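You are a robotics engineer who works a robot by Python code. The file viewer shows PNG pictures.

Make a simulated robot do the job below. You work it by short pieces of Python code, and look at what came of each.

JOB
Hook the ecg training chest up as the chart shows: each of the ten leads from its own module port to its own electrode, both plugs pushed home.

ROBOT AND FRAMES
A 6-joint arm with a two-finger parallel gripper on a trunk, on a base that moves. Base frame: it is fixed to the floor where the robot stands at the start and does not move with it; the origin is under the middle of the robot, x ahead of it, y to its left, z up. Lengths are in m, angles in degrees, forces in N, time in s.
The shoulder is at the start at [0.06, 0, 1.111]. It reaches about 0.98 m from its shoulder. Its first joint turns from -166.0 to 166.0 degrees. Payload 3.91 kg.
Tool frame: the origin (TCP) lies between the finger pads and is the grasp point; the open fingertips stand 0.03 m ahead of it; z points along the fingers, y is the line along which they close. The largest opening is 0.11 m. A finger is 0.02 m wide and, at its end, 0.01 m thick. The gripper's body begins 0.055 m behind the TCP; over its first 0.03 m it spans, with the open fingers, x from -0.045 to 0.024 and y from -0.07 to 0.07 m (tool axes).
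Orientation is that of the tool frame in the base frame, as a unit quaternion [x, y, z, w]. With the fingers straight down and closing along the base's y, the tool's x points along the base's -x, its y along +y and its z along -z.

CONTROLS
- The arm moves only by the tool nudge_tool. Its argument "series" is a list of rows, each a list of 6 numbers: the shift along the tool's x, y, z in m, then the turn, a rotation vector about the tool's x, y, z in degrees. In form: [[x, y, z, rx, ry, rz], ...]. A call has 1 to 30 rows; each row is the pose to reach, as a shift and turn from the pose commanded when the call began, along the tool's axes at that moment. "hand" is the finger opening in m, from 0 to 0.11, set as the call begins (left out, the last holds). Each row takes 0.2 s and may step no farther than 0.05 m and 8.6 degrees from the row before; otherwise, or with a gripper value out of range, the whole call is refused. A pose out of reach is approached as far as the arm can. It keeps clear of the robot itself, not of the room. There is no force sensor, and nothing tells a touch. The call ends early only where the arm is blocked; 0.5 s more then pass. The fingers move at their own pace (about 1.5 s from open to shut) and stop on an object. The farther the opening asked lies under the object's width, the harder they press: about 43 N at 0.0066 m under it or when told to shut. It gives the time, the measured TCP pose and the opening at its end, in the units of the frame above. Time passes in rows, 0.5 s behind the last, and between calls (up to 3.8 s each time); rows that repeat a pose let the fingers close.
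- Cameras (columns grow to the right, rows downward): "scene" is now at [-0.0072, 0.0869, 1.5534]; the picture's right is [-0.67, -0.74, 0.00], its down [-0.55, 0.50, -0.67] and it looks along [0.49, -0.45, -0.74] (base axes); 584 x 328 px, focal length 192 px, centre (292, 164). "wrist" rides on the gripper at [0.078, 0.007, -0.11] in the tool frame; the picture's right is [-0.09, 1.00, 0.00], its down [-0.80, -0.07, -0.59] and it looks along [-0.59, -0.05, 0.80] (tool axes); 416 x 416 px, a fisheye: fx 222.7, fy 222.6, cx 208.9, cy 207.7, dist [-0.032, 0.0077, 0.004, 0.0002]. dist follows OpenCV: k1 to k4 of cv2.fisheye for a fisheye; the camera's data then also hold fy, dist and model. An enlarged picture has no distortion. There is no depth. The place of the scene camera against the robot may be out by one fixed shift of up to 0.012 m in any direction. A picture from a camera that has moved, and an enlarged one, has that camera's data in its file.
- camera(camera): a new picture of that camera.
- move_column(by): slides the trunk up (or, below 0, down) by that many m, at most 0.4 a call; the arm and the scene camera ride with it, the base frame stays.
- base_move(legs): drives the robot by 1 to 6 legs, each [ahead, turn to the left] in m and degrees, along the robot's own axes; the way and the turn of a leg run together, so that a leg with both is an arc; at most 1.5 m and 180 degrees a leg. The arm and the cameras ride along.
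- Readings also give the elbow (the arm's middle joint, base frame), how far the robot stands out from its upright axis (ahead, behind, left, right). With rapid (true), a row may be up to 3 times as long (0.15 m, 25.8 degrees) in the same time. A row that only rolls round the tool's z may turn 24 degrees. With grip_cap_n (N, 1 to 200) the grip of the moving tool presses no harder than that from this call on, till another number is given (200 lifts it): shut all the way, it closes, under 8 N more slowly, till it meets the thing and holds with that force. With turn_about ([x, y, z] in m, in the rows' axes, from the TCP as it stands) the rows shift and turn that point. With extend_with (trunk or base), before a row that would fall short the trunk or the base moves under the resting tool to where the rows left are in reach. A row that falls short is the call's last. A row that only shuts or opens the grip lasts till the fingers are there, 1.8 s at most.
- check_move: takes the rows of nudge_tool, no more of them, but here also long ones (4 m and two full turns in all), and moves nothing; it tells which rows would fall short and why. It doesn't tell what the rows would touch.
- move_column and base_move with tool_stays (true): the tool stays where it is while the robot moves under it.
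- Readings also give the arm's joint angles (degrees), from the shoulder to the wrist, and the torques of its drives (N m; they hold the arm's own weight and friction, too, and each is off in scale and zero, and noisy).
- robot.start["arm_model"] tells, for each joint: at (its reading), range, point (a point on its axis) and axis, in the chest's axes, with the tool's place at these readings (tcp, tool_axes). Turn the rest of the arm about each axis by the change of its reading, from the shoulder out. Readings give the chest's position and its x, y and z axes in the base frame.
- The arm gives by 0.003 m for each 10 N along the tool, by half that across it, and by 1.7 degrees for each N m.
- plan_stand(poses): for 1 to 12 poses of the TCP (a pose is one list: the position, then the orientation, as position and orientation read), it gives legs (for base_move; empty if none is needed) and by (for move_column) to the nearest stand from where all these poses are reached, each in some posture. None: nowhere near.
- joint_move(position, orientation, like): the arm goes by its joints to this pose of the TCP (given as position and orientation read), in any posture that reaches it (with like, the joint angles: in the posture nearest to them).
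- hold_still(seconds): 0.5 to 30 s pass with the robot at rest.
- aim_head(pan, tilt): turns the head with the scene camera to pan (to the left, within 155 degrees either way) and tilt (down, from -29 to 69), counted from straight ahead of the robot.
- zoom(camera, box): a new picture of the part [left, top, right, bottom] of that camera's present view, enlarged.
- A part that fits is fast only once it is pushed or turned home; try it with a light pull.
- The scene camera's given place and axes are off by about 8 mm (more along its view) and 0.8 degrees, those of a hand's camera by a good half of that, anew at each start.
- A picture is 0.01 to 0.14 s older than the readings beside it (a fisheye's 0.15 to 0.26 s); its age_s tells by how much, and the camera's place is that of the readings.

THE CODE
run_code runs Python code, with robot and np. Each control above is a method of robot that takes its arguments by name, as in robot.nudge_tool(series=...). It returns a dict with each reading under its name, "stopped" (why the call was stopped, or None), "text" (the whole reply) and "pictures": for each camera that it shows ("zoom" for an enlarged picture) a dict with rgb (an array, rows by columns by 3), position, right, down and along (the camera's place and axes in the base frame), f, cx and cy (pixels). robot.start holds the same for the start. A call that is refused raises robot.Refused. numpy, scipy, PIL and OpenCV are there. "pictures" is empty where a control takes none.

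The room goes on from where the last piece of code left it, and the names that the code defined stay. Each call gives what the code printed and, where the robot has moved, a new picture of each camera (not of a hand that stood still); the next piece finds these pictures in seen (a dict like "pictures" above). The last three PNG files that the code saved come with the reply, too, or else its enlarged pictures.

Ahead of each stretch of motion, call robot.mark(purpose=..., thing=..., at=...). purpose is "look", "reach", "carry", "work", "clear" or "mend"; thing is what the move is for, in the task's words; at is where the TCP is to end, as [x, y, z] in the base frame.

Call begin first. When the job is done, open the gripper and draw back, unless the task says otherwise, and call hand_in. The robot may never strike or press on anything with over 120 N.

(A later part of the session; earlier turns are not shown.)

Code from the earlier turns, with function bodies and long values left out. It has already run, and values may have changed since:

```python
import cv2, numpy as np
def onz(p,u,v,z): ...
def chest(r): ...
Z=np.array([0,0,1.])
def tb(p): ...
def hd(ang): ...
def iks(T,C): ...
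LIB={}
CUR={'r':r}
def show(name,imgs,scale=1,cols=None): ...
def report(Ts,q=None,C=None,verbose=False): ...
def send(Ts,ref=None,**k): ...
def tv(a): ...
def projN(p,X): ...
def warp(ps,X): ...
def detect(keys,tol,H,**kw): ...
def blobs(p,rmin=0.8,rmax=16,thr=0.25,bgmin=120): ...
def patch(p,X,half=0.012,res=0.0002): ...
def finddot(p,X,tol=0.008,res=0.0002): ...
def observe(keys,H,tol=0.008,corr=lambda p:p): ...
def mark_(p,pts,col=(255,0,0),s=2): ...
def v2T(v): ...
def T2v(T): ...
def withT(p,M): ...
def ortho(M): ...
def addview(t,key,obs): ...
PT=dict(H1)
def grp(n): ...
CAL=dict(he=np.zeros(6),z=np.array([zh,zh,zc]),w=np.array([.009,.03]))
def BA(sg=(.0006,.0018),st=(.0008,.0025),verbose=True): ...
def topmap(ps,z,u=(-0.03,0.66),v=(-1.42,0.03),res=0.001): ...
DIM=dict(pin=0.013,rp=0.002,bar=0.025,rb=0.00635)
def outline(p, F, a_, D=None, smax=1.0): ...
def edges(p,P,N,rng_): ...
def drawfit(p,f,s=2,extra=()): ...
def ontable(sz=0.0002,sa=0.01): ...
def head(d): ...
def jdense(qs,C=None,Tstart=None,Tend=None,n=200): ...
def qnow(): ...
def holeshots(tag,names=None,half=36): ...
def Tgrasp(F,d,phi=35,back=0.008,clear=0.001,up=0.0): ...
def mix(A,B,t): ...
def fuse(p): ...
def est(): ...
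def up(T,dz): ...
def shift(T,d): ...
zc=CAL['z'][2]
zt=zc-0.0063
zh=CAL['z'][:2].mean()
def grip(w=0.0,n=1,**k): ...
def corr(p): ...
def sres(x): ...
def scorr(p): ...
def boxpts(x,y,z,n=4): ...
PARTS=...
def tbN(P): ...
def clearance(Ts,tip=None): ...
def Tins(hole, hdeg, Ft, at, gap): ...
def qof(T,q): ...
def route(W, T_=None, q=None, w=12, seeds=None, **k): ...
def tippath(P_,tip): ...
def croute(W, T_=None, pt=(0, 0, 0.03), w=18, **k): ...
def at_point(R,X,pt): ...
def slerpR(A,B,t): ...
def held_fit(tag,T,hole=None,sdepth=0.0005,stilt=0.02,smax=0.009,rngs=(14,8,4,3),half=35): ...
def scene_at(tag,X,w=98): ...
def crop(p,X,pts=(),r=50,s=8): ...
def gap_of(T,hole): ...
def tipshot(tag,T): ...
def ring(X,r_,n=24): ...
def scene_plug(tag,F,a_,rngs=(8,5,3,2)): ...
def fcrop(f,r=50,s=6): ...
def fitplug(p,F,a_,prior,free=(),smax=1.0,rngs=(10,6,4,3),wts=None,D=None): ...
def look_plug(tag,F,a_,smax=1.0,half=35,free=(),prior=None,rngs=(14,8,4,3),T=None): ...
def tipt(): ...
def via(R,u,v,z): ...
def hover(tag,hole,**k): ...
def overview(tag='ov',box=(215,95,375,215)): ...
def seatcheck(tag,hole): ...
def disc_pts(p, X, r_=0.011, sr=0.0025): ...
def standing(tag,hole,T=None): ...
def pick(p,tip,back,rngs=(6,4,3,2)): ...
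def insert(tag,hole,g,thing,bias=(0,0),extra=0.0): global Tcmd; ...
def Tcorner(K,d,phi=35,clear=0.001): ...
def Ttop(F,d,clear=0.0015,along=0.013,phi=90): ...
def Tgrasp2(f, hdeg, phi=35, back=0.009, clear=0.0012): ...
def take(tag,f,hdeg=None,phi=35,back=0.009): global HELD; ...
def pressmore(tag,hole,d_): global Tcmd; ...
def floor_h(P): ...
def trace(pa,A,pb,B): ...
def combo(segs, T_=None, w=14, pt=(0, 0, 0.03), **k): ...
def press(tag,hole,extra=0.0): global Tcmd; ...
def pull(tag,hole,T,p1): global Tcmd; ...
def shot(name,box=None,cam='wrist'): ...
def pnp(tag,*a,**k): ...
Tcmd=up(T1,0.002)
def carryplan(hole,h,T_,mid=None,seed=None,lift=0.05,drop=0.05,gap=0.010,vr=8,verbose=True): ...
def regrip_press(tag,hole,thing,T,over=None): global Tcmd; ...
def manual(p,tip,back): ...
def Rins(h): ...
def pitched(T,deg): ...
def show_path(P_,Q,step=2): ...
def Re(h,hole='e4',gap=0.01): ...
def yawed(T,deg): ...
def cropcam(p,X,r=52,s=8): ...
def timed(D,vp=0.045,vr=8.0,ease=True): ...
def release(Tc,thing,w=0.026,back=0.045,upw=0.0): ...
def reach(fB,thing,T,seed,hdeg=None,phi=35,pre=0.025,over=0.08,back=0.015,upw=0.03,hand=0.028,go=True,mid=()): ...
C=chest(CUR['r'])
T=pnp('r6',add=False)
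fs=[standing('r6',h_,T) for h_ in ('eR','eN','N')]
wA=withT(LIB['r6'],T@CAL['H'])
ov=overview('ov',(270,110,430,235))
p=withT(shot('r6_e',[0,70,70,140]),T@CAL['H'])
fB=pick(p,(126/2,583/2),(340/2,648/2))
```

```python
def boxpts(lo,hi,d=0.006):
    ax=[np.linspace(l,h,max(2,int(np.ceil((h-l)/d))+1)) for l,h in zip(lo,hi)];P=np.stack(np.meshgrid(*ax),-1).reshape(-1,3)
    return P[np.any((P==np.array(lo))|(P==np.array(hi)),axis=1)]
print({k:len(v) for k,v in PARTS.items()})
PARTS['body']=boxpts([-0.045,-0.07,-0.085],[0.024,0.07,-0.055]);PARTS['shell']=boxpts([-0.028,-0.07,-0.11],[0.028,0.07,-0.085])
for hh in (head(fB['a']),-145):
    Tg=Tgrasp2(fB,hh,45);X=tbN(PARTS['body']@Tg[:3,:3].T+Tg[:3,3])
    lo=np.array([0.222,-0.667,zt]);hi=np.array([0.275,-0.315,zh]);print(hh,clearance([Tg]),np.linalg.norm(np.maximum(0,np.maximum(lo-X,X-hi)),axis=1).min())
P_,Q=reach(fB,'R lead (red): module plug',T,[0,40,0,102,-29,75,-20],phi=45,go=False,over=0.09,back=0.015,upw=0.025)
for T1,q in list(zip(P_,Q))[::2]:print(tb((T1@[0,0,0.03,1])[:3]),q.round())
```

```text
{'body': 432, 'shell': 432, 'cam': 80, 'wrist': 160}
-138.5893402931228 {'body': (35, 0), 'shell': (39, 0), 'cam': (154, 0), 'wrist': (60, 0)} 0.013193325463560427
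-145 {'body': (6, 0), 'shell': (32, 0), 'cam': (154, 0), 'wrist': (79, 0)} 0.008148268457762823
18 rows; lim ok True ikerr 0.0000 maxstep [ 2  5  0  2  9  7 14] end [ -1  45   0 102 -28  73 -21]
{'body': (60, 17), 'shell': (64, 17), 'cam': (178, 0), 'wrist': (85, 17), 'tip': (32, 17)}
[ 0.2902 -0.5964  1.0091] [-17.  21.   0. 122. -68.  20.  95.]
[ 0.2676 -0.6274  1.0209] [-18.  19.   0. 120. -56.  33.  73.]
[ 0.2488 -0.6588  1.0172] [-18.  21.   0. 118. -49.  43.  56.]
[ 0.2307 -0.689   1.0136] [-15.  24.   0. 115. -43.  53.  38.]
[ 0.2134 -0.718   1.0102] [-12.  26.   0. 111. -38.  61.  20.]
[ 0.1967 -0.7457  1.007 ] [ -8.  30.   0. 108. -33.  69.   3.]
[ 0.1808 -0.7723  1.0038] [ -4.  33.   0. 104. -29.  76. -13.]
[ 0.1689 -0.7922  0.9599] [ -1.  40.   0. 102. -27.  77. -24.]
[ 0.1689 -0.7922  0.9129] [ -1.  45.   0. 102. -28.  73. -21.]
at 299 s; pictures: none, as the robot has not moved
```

```python
P_,Q=reach(fB,'R lead (red): module plug',T,[0,40,0,102,-29,75,-20],hdeg=-137.5,phi=45,over=0.09,back=0.015,upw=0.025,hand=0.03)
f=look_plug('r7',fB['F'],fB['a'],rngs=(30,20,14,8,4,3));show('v',[drawfit(f['p'],f),mark_(LIB['r7'],[],s=2)]);
Tg=Tgrasp2(f,head(f['a']),45);X=tbN(PARTS['body']@Tg[:3,:3].T+Tg[:3,3]);print(np.linalg.norm(np.maximum(0,np.maximum(lo-X,X-hi)),axis=1).min())
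```

```text
18 rows; lim ok True ikerr 0.0000 maxstep [ 2  5  0  2  9  7 14] end [ -1  45   0 103 -29  72 -22]
{'body': (60, 17), 'shell': (64, 17), 'cam': (178, 0), 'wrist': (85, 17), 'tip': (32, 17)}
t 302.6 tcp [ 0.1855 -0.7811  0.9308] err mm [ 0.9 -3.2 -1.9] deg 0.23 open 0.0305 q [-0.6, 45.0, 0.0, 102.4, -28.9, 72.4, -21.8] stopped None
r7 pnp {'L': 0.3, 'F': 0.1} discs {} med 0.00 shift [-0.1 -0.8  0.1] [-0.02 -0.    0.01]
r7 F [ 0.1616 -0.7985  0.8856] head -136.9 az -0.000 rms 1.27 {'t': 2.69, 'f': -0.02, 'b': -1.15, 'r': -0.58, 'p': 0.98} {} in tool [-11.1363   3.8271  53.374 ] [ 0.7045 -0.0083  0.7096] corner 24.6
0.014552970612680408
at 303 s; pictures: scene, wrist, v.png
```

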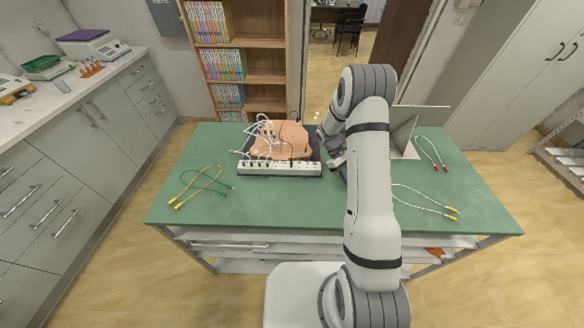

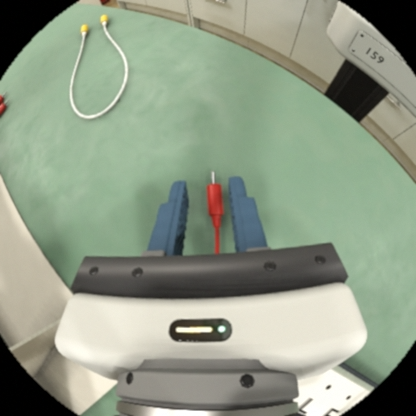

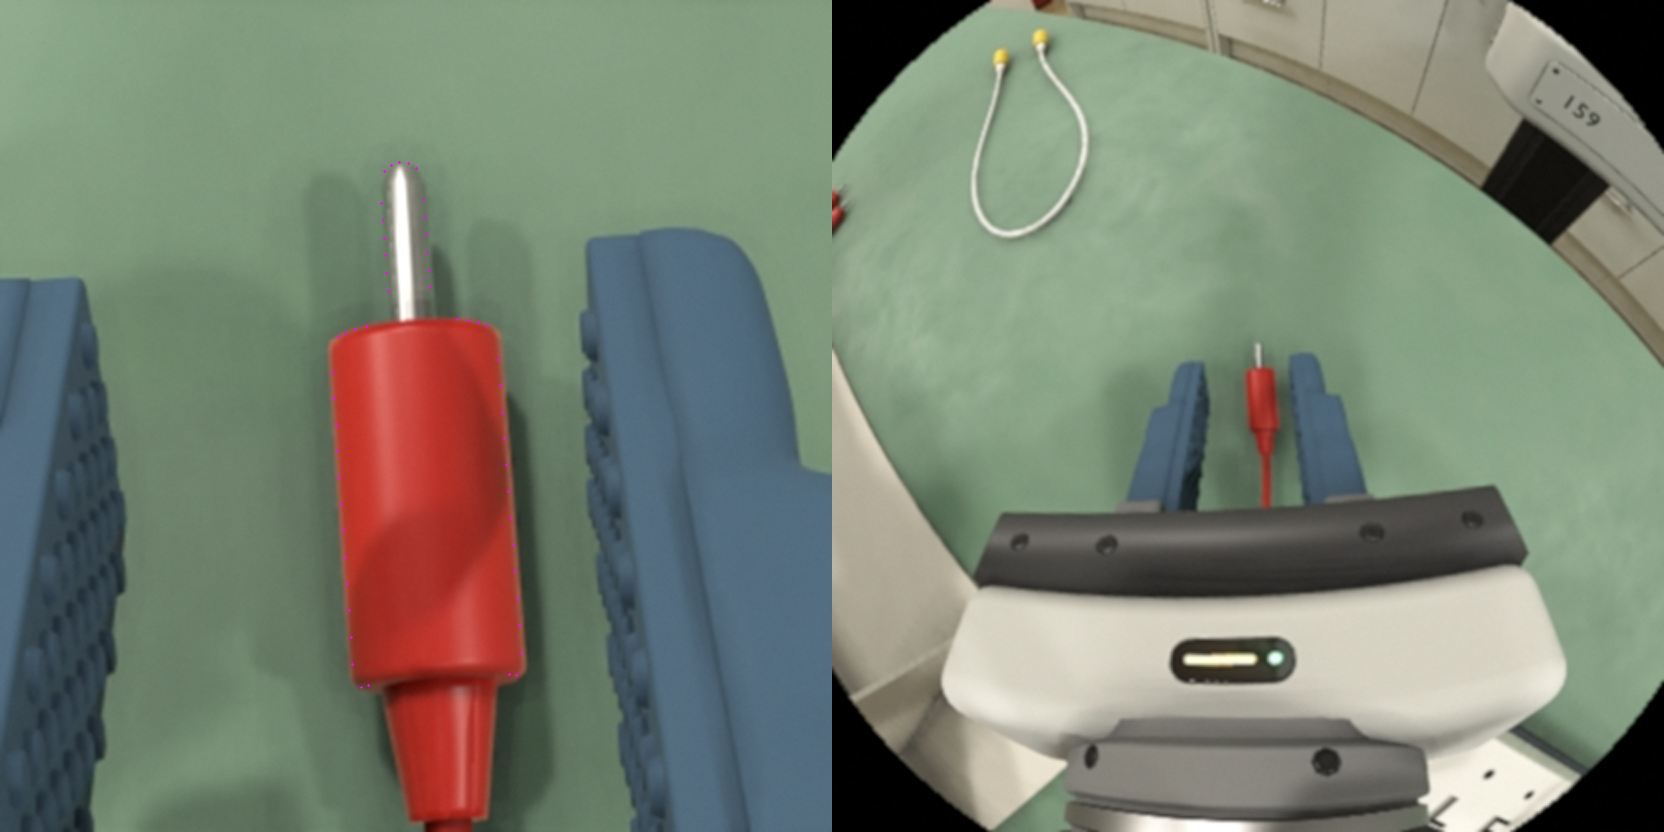

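```python
g=take('r8',f,phi=45,back=0.007);show('v',[drawfit(g['p'],g)])
T_=est();C=chest(CUR['r']);Th=Re(-35,'R',0.011);print(iks(Th,C)[0][0].round(),clearance([up(Th,-0.025)]))
Rm=Re(-60,'R')
P_,T_=combo([('c',[up(T_,0.04)]),('j',via(Rm,0.17,-0.75,1.10),np.array([-10,10,0,120,-50,50,120.])),('c',[up(shift(Th,tv([-0.01,-0.01,0])),0.06),Th])],T_,w=20,vp=0.035)
Q=report(P_);print(clearance(P_,tipt()));show_path(P_,Q)
```

```text
t 303.7 tcp [ 0.1839 -0.7736  0.9077] err mm [-1.7  2.4 -0. ] deg 0.37 open 0.0305 q [-1.4, 47.2, 0.0, 102.5, -29.2, 69.9, -20.1] stopped None
t 304.5 open 0.0114 tcp [ 0.1841 -0.7734  0.9077] None
r8 pnp {'R': 0.3, 'L': 0.3, 'F': 0.2} discs {} med 0.00 shift [-0.5 -1.2 -0.6] [-0.06 -0.    0.05]
r8 F [ 0.1607 -0.7974  0.8856] head -136.9 az -0.000 rms 1.24 {'p': 1.78, 'f': 0.01, 'b': -0.68, 't': 2.33} {} in tool [ 8.0724 -0.1089 40.1453] [0.7095 0.0005 0.7047] corner 1.8
[-22.  25.   0. 132. -96.  38. 147.] {'body': (64, 0), 'shell': (106, 0), 'cam': (80, 0), 'wrist': (132, 0)}
25 rows; lim ok True ikerr 0.0000 maxstep [2 5 0 2 8 4 9] end [-22  25   0 132 -96  38 147]
{'body': (54, 0), 'shell': (57, 0), 'cam': (105, 24), 'wrist': (65, 0), 'tip': (11, 24)}
0 [ 0.1594 -0.7971  0.9029] [-0.73 -0.68  0.  ] [ -1  45   0 103 -29  71 -21]
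2 [ 0.1589 -0.7924  0.9438] [-0.79 -0.61 -0.05] [ -3  38   0 107 -32  71  -7]
4 [ 0.1587 -0.7869  0.9642] [-0.83 -0.53 -0.16] [ -5  34   0 111 -35  68   9]
6 [ 0.1589 -0.7815  0.9842] [-0.84 -0.45 -0.31] [ -7  29   0 115 -39  65  26]
8 [ 0.1597 -0.776   1.0041] [-0.79 -0.38 -0.48] [ -9  24   0 118 -43  63  43]
10 [ 0.1611 -0.7705  1.0242] [-0.7  -0.3  -0.65] [-10  19   0 121 -47  61  60]
12 [ 0.163  -0.7649  1.0446] [-0.55 -0.23 -0.81] [-12  15   0 125 -51  58  77]
14 [ 0.1655 -0.7592  1.0657] [-0.35 -0.14 -0.92] [-13  10   0 127 -55  56  93]
16 [ 0.1683 -0.7533  1.0874] [-0.13 -0.05 -0.99] [-14   5   0 130 -58  54 109]
18 [ 0.1926 -0.7126  1.0655] [ 0. -0. -1.] [-18   7   0 133 -68  46 122]
20 [ 0.2213 -0.6657  1.0182] [-0.  0. -1.] [-21  14   0 133 -82  39 131]
22 [ 0.236  -0.6462  0.9629] [-0.  0. -1.] [-22  23   0 133 -94  37 145]
24 [ 0.2379 -0.6444  0.9518] [-0. -0. -1.] [-22  25   0 132 -96  38 147]
at 305 s; pictures: scene, wrist, v.png
```

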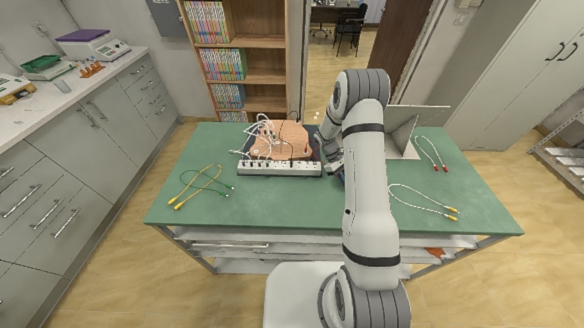

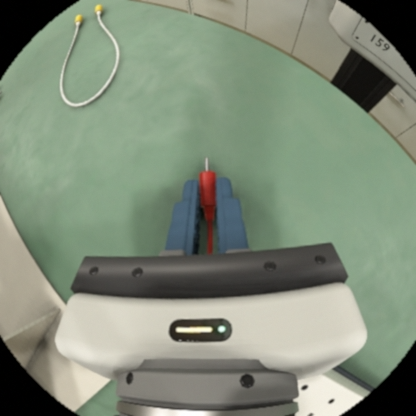

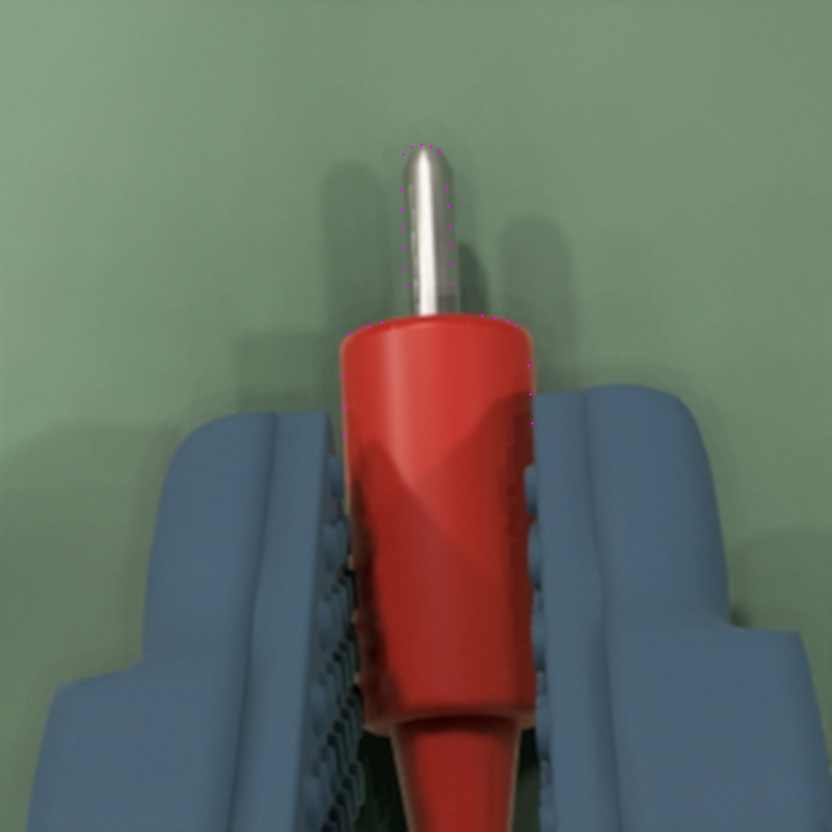

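```python
robot.mark(purpose='carry',thing='R lead (red): plug to module port R',at=Th[:3,3].tolist())
send(P_,T_);g=hover('r9','R');ov=overview('ov',(270,110,430,235));
```

```text
t 309.9 tcp [ 0.2219 -0.6319  0.9855] err mm [ 2.7 -0.7 -0.3] deg 0.50 open 0.0114 q [-22.1, 24.9, 0.0, 132.2, -95.8, 37.3, 146.6] stopped None
r9 pnp {'L': 0.5, 'F': 0.4, 'C1': 0.2, 'C2': 0.2} discs {'eR': 27, 'e1': 35} med 0.51 shift [ 2.8 -0.4 -0.3] [ 0.06 -0.11 -0.05]
r9 in tool [ 8.0484 -0.1117 39.9212] [ 0.708  -0.0008  0.7062] was [ 8.0724 -0.1089 40.1453] rms 0.51 {'p': -0.64, 'f': 0.02, 'b': -0.34, 't': 0.11}
   tip - hole mm (u,v,z) [-0.45  0.56  9.4 ] lean deg (u,v) [-0.3 -0.1]
at 310 s; pictures: scene, wrist, v.png, v2.png
```

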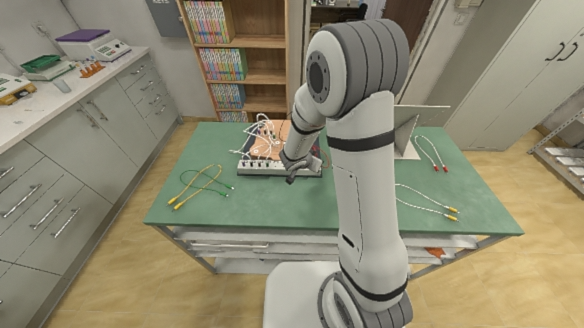

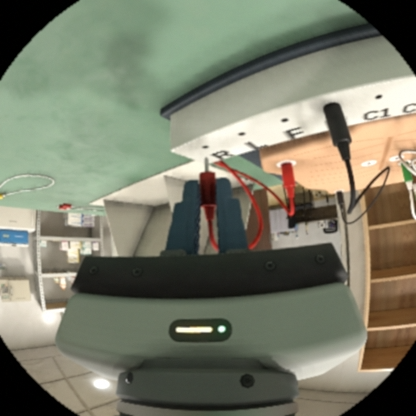

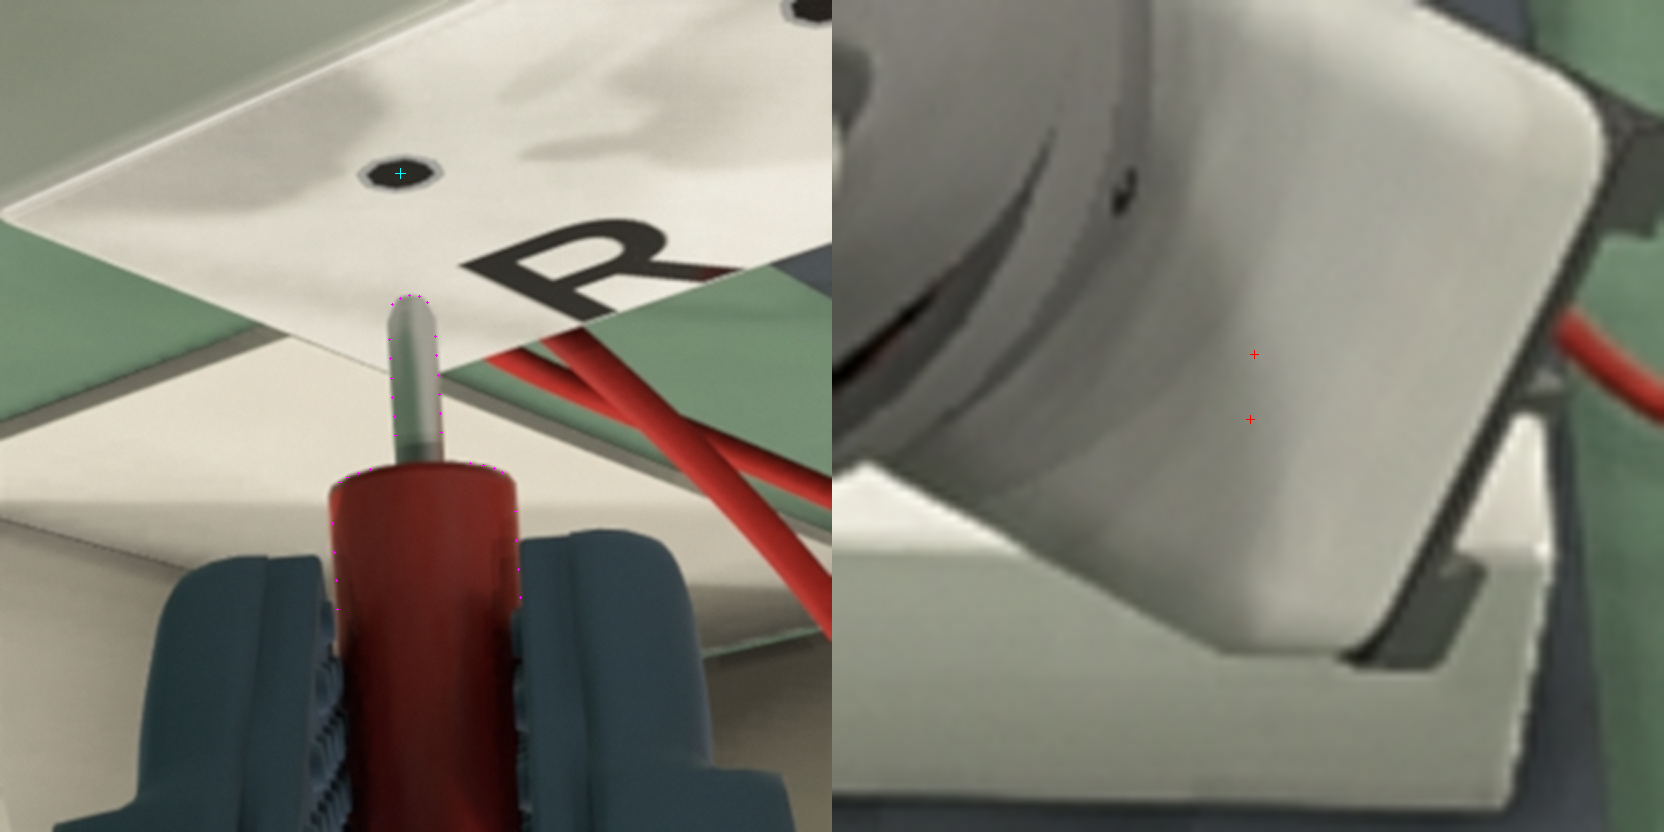

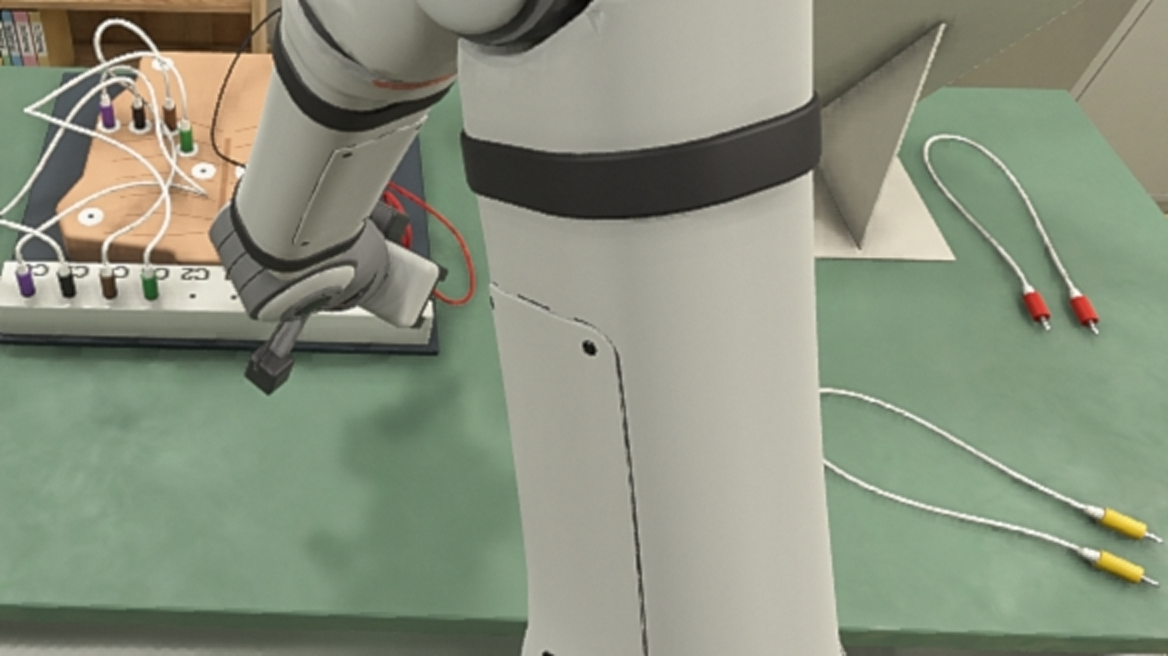

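```python
T=insert('r10','R',g,'R lead (red): plug in module port R',extra=0.001)
```

```text
t 311.2 tcp [ 0.2194 -0.6322  0.9706] err mm [-0.3 -1.   2.9] deg 0.20 open 0.0114 q [-22.1, 27.2, 0.0, 132.3, -99.0, 37.5, 150.4] stopped None
r10a pnp {'L': 0.2, 'F': 0.4, 'C1': 0.2} discs {'eR': 28, 'e1': 29} med 0.48 shift [ 1.8 -0.   0. ] [ 0.05 -0.04  0.02]
   short of cmd mm [-0.2  0.2  0.8] front - hole [-0.21  0.27  7.64] tq [2.62, -14.19, 0.12, -3.88, -0.26, 0.93, -0.13]
t 312.9 tcp [ 0.2193 -0.6302  0.9617] err mm [-0.4  1.  12.2] deg 1.49 open 0.0114 q [-22.5, 29.1, 0.0, 132.6, -102.5, 39.2, 155.0] stopped None
r10b pnp {'L': 0.5, 'F': 0.6, 'C1': 0.3} discs {'eR': 28, 'e1': 25, 'e2': 25} med 0.50 shift [ 0.9 -0.6  0.7] [ 0.13 -0.01  0.04]
   short of cmd mm [-1.   0.6 10.5] front - hole [-0.12  0.26 -0.17] tq [2.37, -2.92, 0.13, 3.55, 1.02, -3.17, -0.05]
t 313.8 tcp [ 0.2207 -0.6315  0.9629] err mm [ 1.1 -0.3 -0.2] deg 0.38 open 0.0114 q [-21.9, 28.0, 0.0, 132.5, -100.8, 37.3, 152.4] stopped None
r10c pnp {} discs {'eR': 12} med 2.33 shift [ 0.8 -0.3 -0.1] [ 0.02  0.01 -0.03]
   short of cmd mm [ 0.6  0.1 -0.8] front - hole [0.61 0.44 1.32] tq [3.62, -16.46, 0.09, -3.81, -0.23, 2.53, -0.06]
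at 314 s; pictures: scene, wrist, v.png
```

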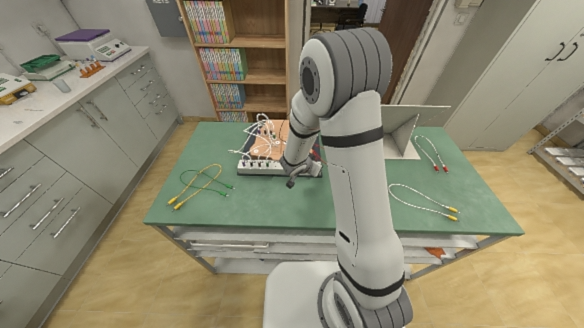

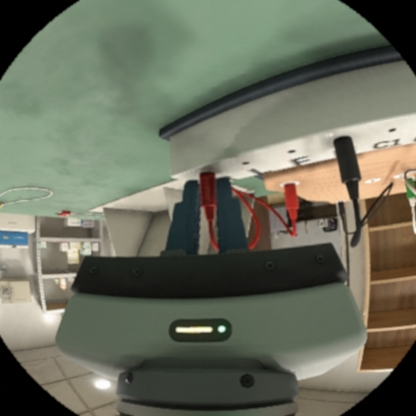

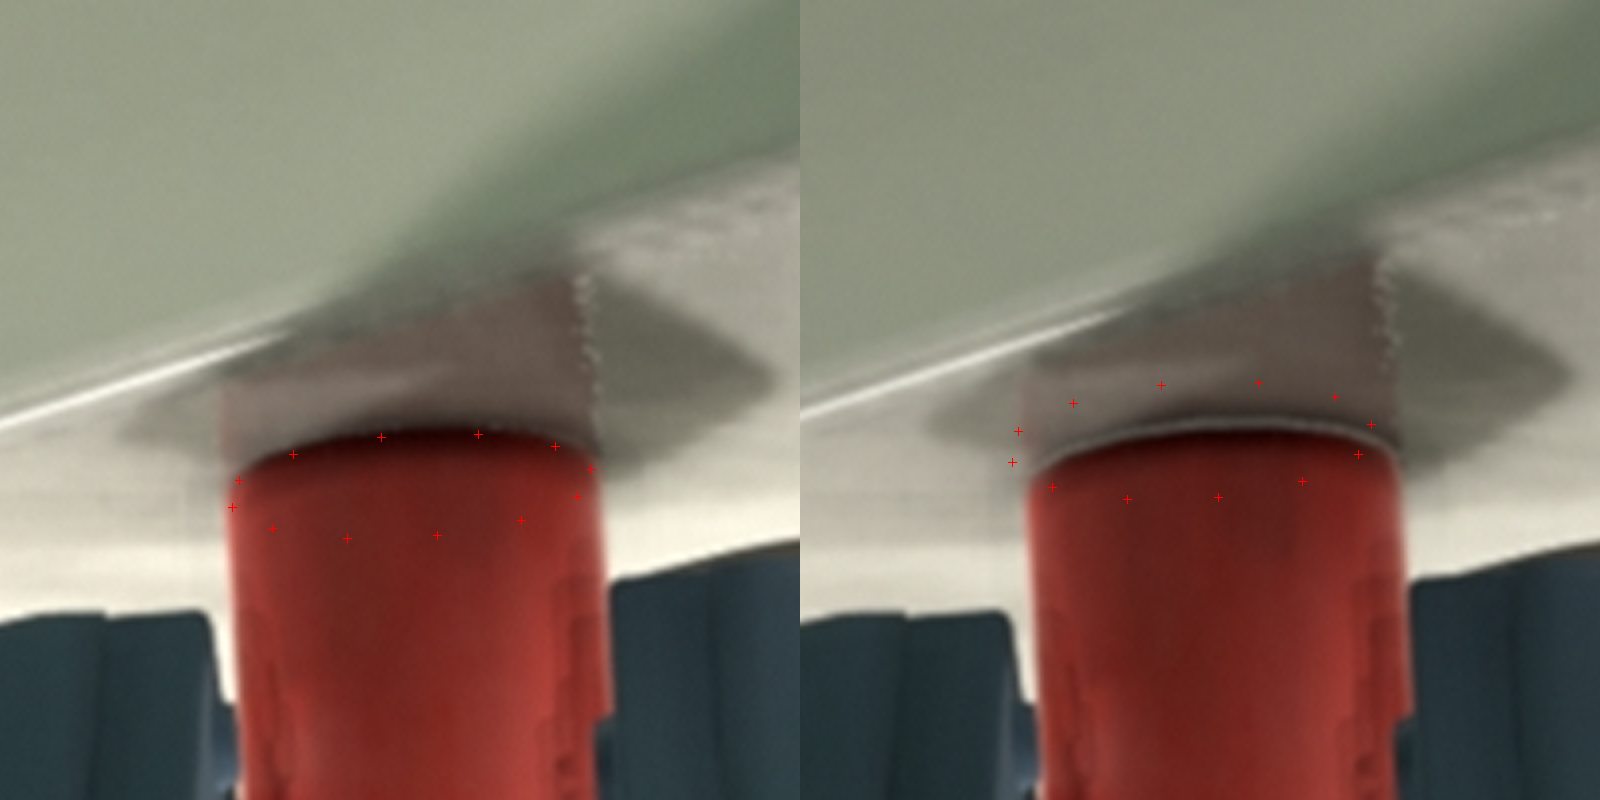

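```python
Tr=release(Tcmd,'R lead: module plug',w=0.028,back=0.055,upw=0.005)
T=pnp('r11',add=False)
fs=[standing('r11',h_,T) for h_ in ('R','eR','N')]
show('v',[crop(x['p'],PT[h_]+0.004*Z,ring(PT[h_],DIM['rb'],12),90,3) for x,h_ in zip(fs,('R','eR','N'))])
pR=scorr(shot('pR',(400,130,490,225),'scene'));show('v2',[pR],2.5)
```

```text
t 315.3 tcp [ 0.1893 -0.6093  1.0099] err mm [ 1.4 -0.5  2.9] deg 0.47 open 0.0287 q [-27.4, 19.9, 0.0, 134.9, -88.2, 39.7, 143.1] stopped None
r11 pnp {'L': 0.6, 'F': 0.3, 'C1': 0.1, 'C2': 0.1, 'e1': 0.5} discs {'eR': 27} med 0.43 shift [ 1.3 -1.2  0. ] [ 0.06 -0.08  0.01]
R front mm [-0.05  0.1  -0.29] rear z 26.17 lean [0.2 0. ]
eR front mm [-0.03  0.08  0.1 ] rear z 25.79 lean [0.1 0.1]
N front mm [-0.1   0.03 -0.04] rear z 26.26 lean [ 0.1 -0.2]
at 315 s; pictures: scene, wrist, v.png, v2.png
```

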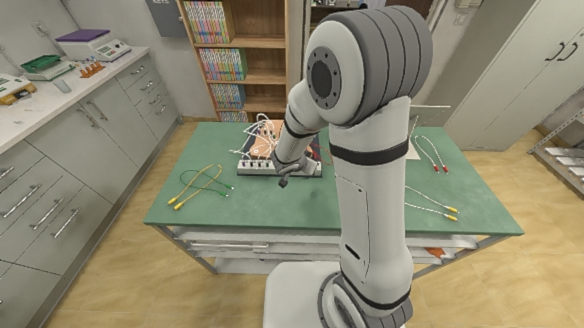

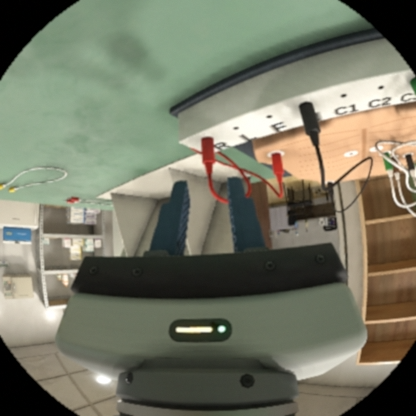

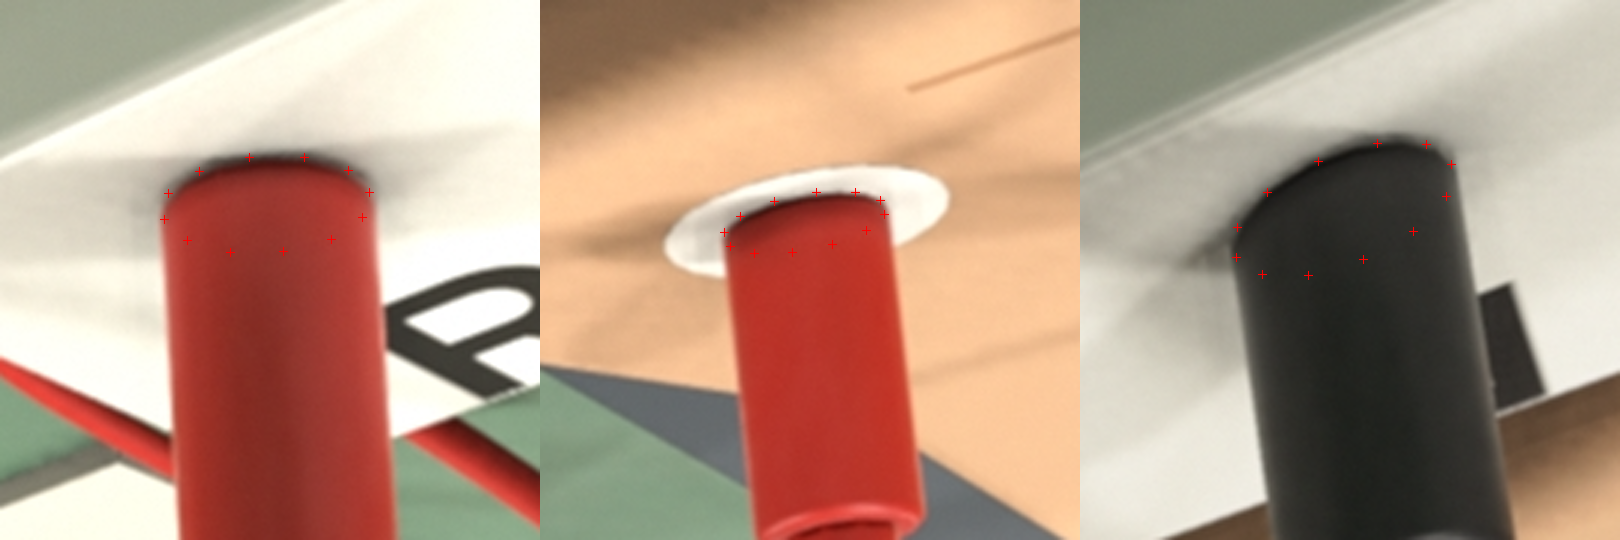

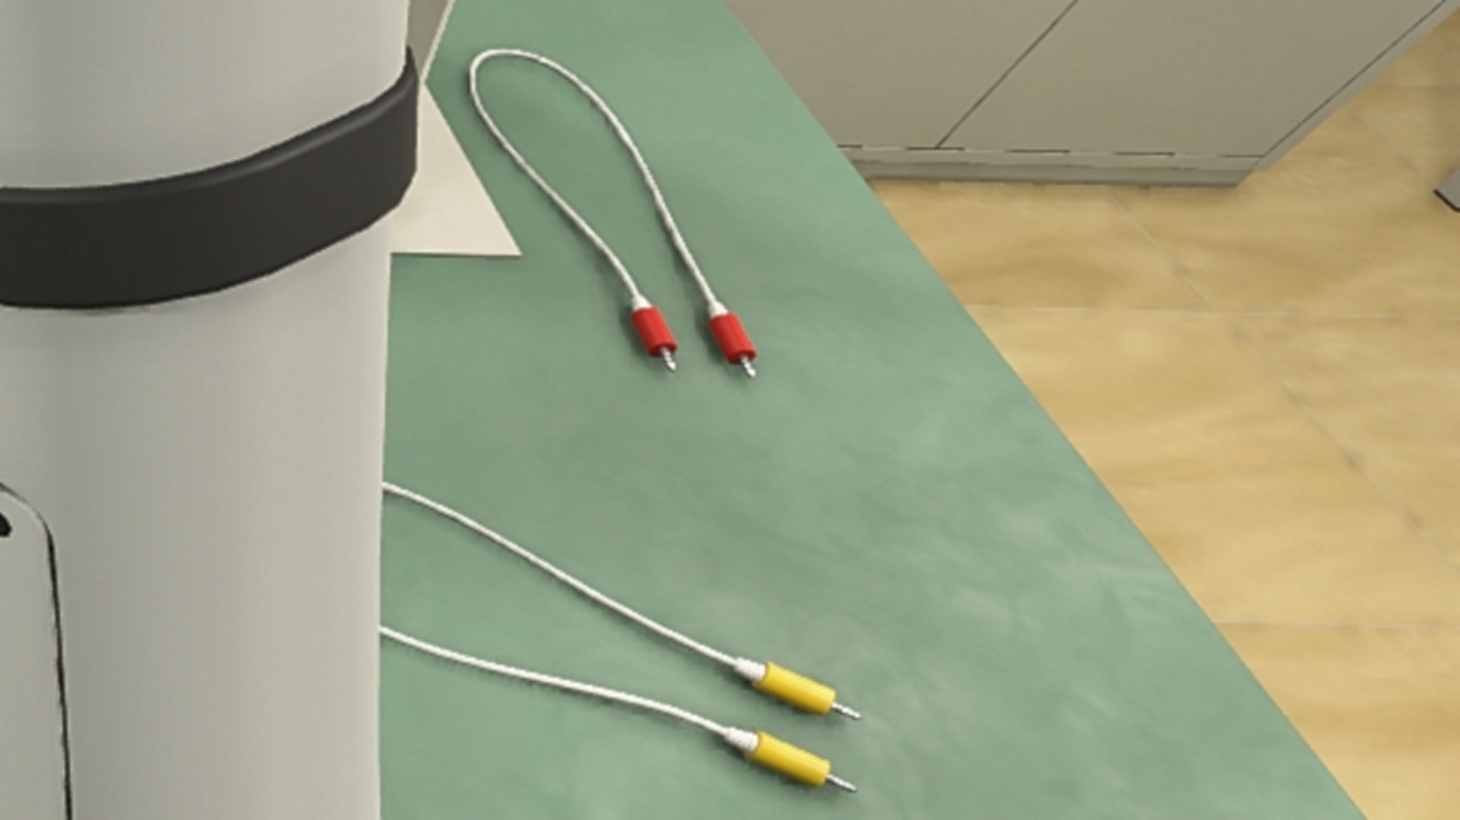

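```python
s=2.5
y1=pick(pR,(861/s,716/s),(762/s,676/s));y2=pick(pR,(857/s,790/s),(754/s,746/s))
w1=pick(pR,(674/s,371/s),(645/s,315/s));w2=pick(pR,(754/s,377/s),(722/s,320/s))
C=chest(CUR['r'])
for f in (y1,y2,w1,w2):
    o,d=iks(Tgrasp2(f,head(f['a'])),C);print(tb(f['F']),round(head(f['a']),1),round(f['rms'],2),round(d,3),[x.round().tolist() for x in o[:1]])
qb=iks(Tgrasp2(y1,head(y1['a'])),C)[0][0]
P_,Q=reach(y1,'C2 lead (white, yellow plugs): module plug',T,qb,go=False,over=0.06,back=0.015,upw=0.02)
for T1,q in list(zip(P_,Q))[::2]:print(tb((T1@[0,0,0.03,1])[:3]),q.round())
```

```text
[ 0.0623 -1.1799  0.8856] -120.6 0.59 0.521 [[38.0, 49.0, 0.0, 107.0, -79.0, 56.0, -29.0]]
[ 0.0279 -1.1587  0.8856] -120.5 0.71 0.481 [[38.0, 46.0, 0.0, 115.0, -83.0, 55.0, -23.0]]
[ 0.2569 -1.2052  0.8856] 173.3 0.45 0.887 []
[ 0.2537 -1.245   0.8856] 174.7 0.33 0.905 []
22 rows; lim ok True ikerr 0.0000 maxstep [ 4  4  0  5  5  2 11] end [ 38  46   0 107 -77  57 -32]
{'body': (45, 21), 'shell': (76, 21), 'cam': (148, 0), 'wrist': (84, 21), 'tip': (33, 21)}
[ 0.1995 -0.6204  1.0083] [-28.  17.   0. 135. -84.  41. 138.]
[ 0.1819 -0.6815  1.0133] [-23.  15.   0. 138. -82.  43. 120.]
[ 0.1672 -0.7442  1.0081] [-16.  15.   0. 140. -83.  45. 103.]
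[ 0.1528 -0.8063  1.003 ] [ -8.  16.   0. 140. -84.  47.  86.]
[ 0.1384 -0.8677  0.9979] [  0.  18.   0. 139. -85.  48.  68.]
[ 0.1243 -0.9285  0.9928] [  9.  21.   0. 136. -85.  49.  49.]
[ 0.1102 -0.9888  0.9878] [ 17.  25.   0. 132. -84.  50.  29.]
[ 0.0963 -1.0485  0.9828] [ 25.  29.   0. 126. -81.  52.   7.]
[ 0.0825 -1.1076  0.9779] [ 31.  33.   0. 118. -78.  55. -15.]
[ 0.069  -1.1653  0.9587] [ 37.  40.   0. 109. -75.  58. -35.]
[ 0.0678 -1.1706  0.914 ] [ 38.  46.   0. 107. -77.  57. -32.]
at 315 s; pictures: none, as the robot has not moved
```

```python
P_,Q=reach(y1,'C2 lead (white, yellow plugs): module plug',T,qb,over=0.06,back=0.015,upw=0.02,hand=0.028)
f=look_plug('y1',y1['F'],y1['a'],rngs=(30,20,14,8,4,3));show('v',[drawfit(f['p'],f),mark_(LIB['y1'],[],s=2)]);ov=overview('ov',(215,85,365,200));
```

```text
22 rows; lim ok True ikerr 0.0000 maxstep [ 4  4  0  5  5  2 11] end [ 38  46   0 107 -77  57 -32]
{'body': (45, 21), 'shell': (76, 21), 'cam': (148, 0), 'wrist': (84, 21), 'tip': (33, 21)}
t 319.8 tcp [ 0.0809 -1.1514  0.9283] err mm [ 0.6 -1.9 -1.6] deg 0.36 open 0.0287 q [37.7, 46.3, 0.0, 107.3, -77.6, 56.8, -32.2] stopped None
y1 pnp {} discs {} med 0.00 shift [0. 0. 0.] [0. 0. 0.]
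y1 F [ 0.0621 -1.1808  0.8856] head -121.7 az -0.000 rms 1.01 {'t': 1.01, 'f': -0.05, 'b': -1.05, 'r': -0.51, 'p': -0.65} {} in tool [-15.5404   1.876   53.7432] [0.5699 0.0246 0.8213] corner 25.4
at 320 s; pictures: scene, wrist, v.png, v2.png
```

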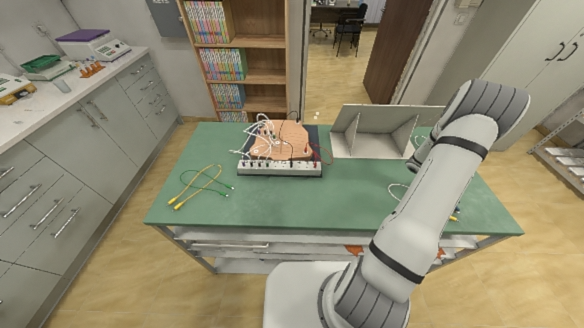

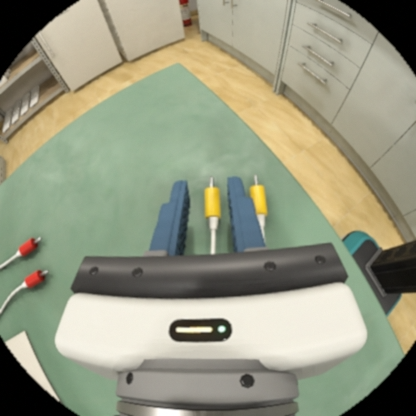

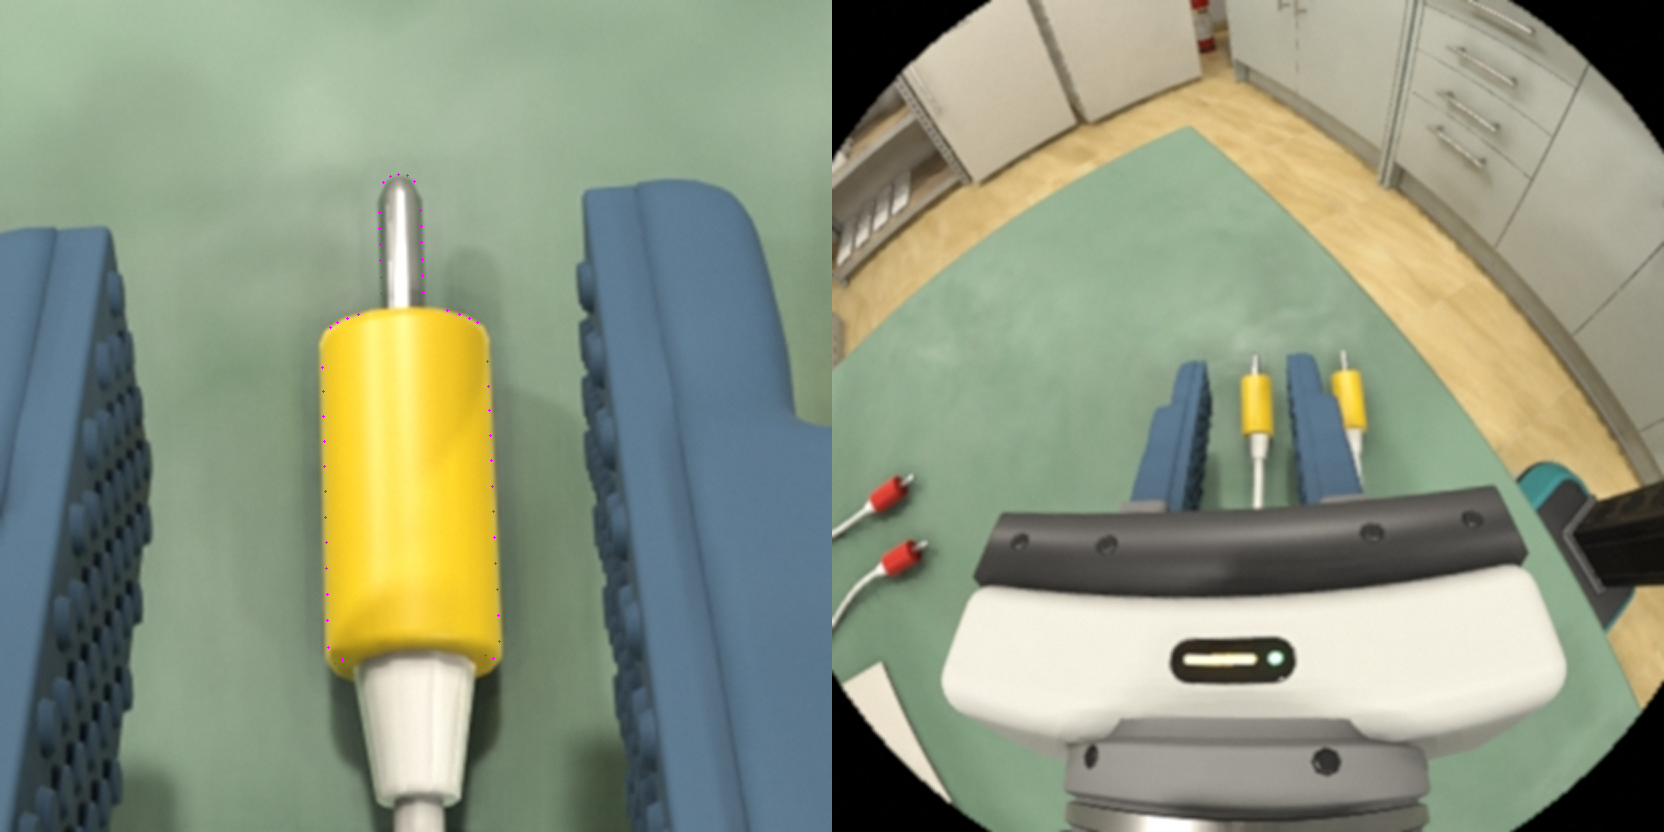

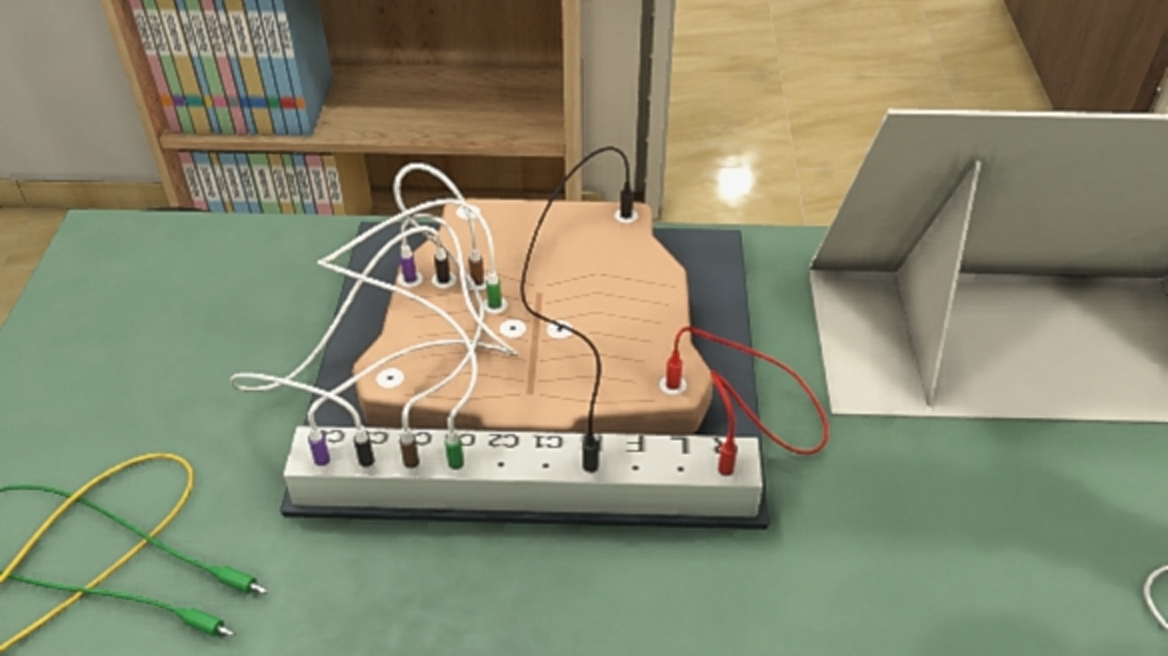

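```python
g=take('y2',f);show('v',[drawfit(g['p'],g)])
T_=est();C=chest(CUR['r']);Th=Re(-10,'C2',0.011)
P1,T_=combo([('c',[up(shift(T_,0.01*hd(60)),0.05)]),('j',via(Re(-55),0.09,-1.11,1.385),np.array([35,5,0,80,-30,75,45.]))],T_,w=14,vp=0.045)
Q=report(P1);show_path(P1,Q)
P2,_=croute([via(Re(-65),0.068,-0.72,1.385),via(Re(-65),0.068,-0.70,1.305),via(Re(-55),0.08,-0.615,1.225),via(Re(-35),0.125,-0.52,1.125),via(Re(-15),0.215,-0.478,1.03),up(Th,0.03),Th],P1[-1],w=20,vp=0.034)
Q2=report(P2,Q[-1]);print(clearance(P2,tipt()));show_path(P2,Q2)
```

```text
t 321.1 tcp [ 0.0801 -1.1509  0.9049] err mm [-0.7 -0.3 -0. ] deg 0.19 open 0.0287 q [37.8, 49.1, 0.0, 106.0, -77.2, 56.6, -30.1] stopped None
t 322.1 open 0.0116 tcp [ 0.0802 -1.1504  0.9049] None
y2 pnp {} discs {} med 0.00 shift [0. 0. 0.] [0. 0. 0.]
y2 F [ 0.0615 -1.1814  0.8856] head -121.9 az -0.000 rms 0.43 {'p': -0.83, 'f': -0.07, 'b': -1.47, 't': 0.85} {} in tool [ 5.0603 -0.06   41.8742] [0.577  0.0001 0.8168] corner 1.8
21 rows; lim ok True ikerr 0.0000 maxstep [1 5 0 2 4 1 3] end [50 -1  0 85 -4 61  7]
0 [ 0.0636 -1.1777  0.9069] [-0.53 -0.85 -0.  ] [ 37  47   0 107 -75  57 -32]
2 [ 0.0667 -1.1674  0.9727] [-0.64 -0.77 -0.05] [ 37  38   0 106 -67  59 -32]
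4 [ 0.0675 -1.1603  1.0208] [-0.75 -0.65 -0.16] [ 37  32   0 105 -59  60 -27]
6 [ 0.0688 -1.153   1.0691] [-0.81 -0.52 -0.29] [ 38  26   0 103 -51  61 -22]
8 [ 0.0707 -1.1458  1.118 ] [-0.81 -0.39 -0.44] [ 39  21   0 101 -44  62 -18]
10 [ 0.0734 -1.1385  1.1677] [-0.75 -0.27 -0.6 ] [ 41  16   0  98 -36  63 -13]
12 [ 0.0767 -1.1314  1.2186] [-0.63 -0.17 -0.75] [ 43  11   0  95 -29  64  -8]
14 [ 0.0806 -1.1243  1.2711] [-0.47 -0.09 -0.88] [ 45   6   0  91 -22  64  -2]
16 [ 0.085  -1.1173  1.3257] [-0.25 -0.04 -0.97] [ 47   2   0  88 -13  63   2]
18 [ 0.0892 -1.1112  1.3754] [-0.04 -0.   -1.  ] [50 -1  0 85 -6 62  6]
20 [ 0.09  -1.11   1.385] [-0.  0. -1.] [50 -1  0 85 -4 61  7]
30 rows; lim ok True ikerr 0.0000 maxstep [8 4 0 5 8 6 7] end [-34  26   0 123 -79  25 118]
{'body': (93, 29), 'shell': (163, 29), 'cam': (132, 29), 'wrist': (174, 29), 'tip': (11, 29)}
0 [ 0.0891 -1.0932  1.385 ] [-0.  0. -1.] [48 -3  0 87 -6 61 10]
2 [ 0.0853 -1.0261  1.385 ] [-0.  0. -1.] [ 40 -10   0  94 -12  63  21]
4 [ 0.0815 -0.959   1.385 ] [-0.  0. -1.] [ 30 -15   0  98 -19  67  33]
6 [ 0.0777 -0.8918  1.385 ] [-0. -0. -1.] [ 17 -19   0 101 -25  73  48]
8 [ 0.0739 -0.8247  1.385 ] [-0.  0. -1.] [  2 -20   0 102 -31  81  62]
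10 [ 0.0701 -0.7575  1.3849] [-0. -0. -1.] [-13 -19   0 101 -34  90  76]
12 [ 0.068 -0.71   1.345] [ 0. -0. -1.] [-23 -18   0 106 -35  91  89]
14 [ 0.071  -0.6788  1.2857] [-0.  0. -1.] [-28 -17   0 115 -35  85  96]
16 [ 0.0785 -0.6297  1.2386] [-0.  0. -1.] [-35 -13   0 119 -36  79 102]
18 [ 0.0954 -0.5826  1.1909] [-0. -0. -1.] [-40  -8   0 122 -38  70 104]
20 [ 0.1176 -0.5373  1.1426] [-0.  0. -1.] [-43  -2   0 124 -41  60 105]
22 [ 0.155  -0.506   1.0934] [-0. -0. -1.] [-41   5   0 124 -47  48 103]
24 [ 0.2    -0.4853  1.0449] [ 0. -0. -1.] [-38  13   0 123 -55  36 101]
26 [ 0.2339 -0.475   0.9873] [-0. -0. -1.] [-35  21   0 123 -69  27 108]
28 [ 0.24   -0.474   0.9528] [-0. -0. -1.] [-34  26   0 123 -79  25 118]
29 [ 0.24   -0.474   0.9518] [-0. -0. -1.] [-34  26   0 123 -79  25 118]
at 322 s; pictures: scene, wrist, v.png
```

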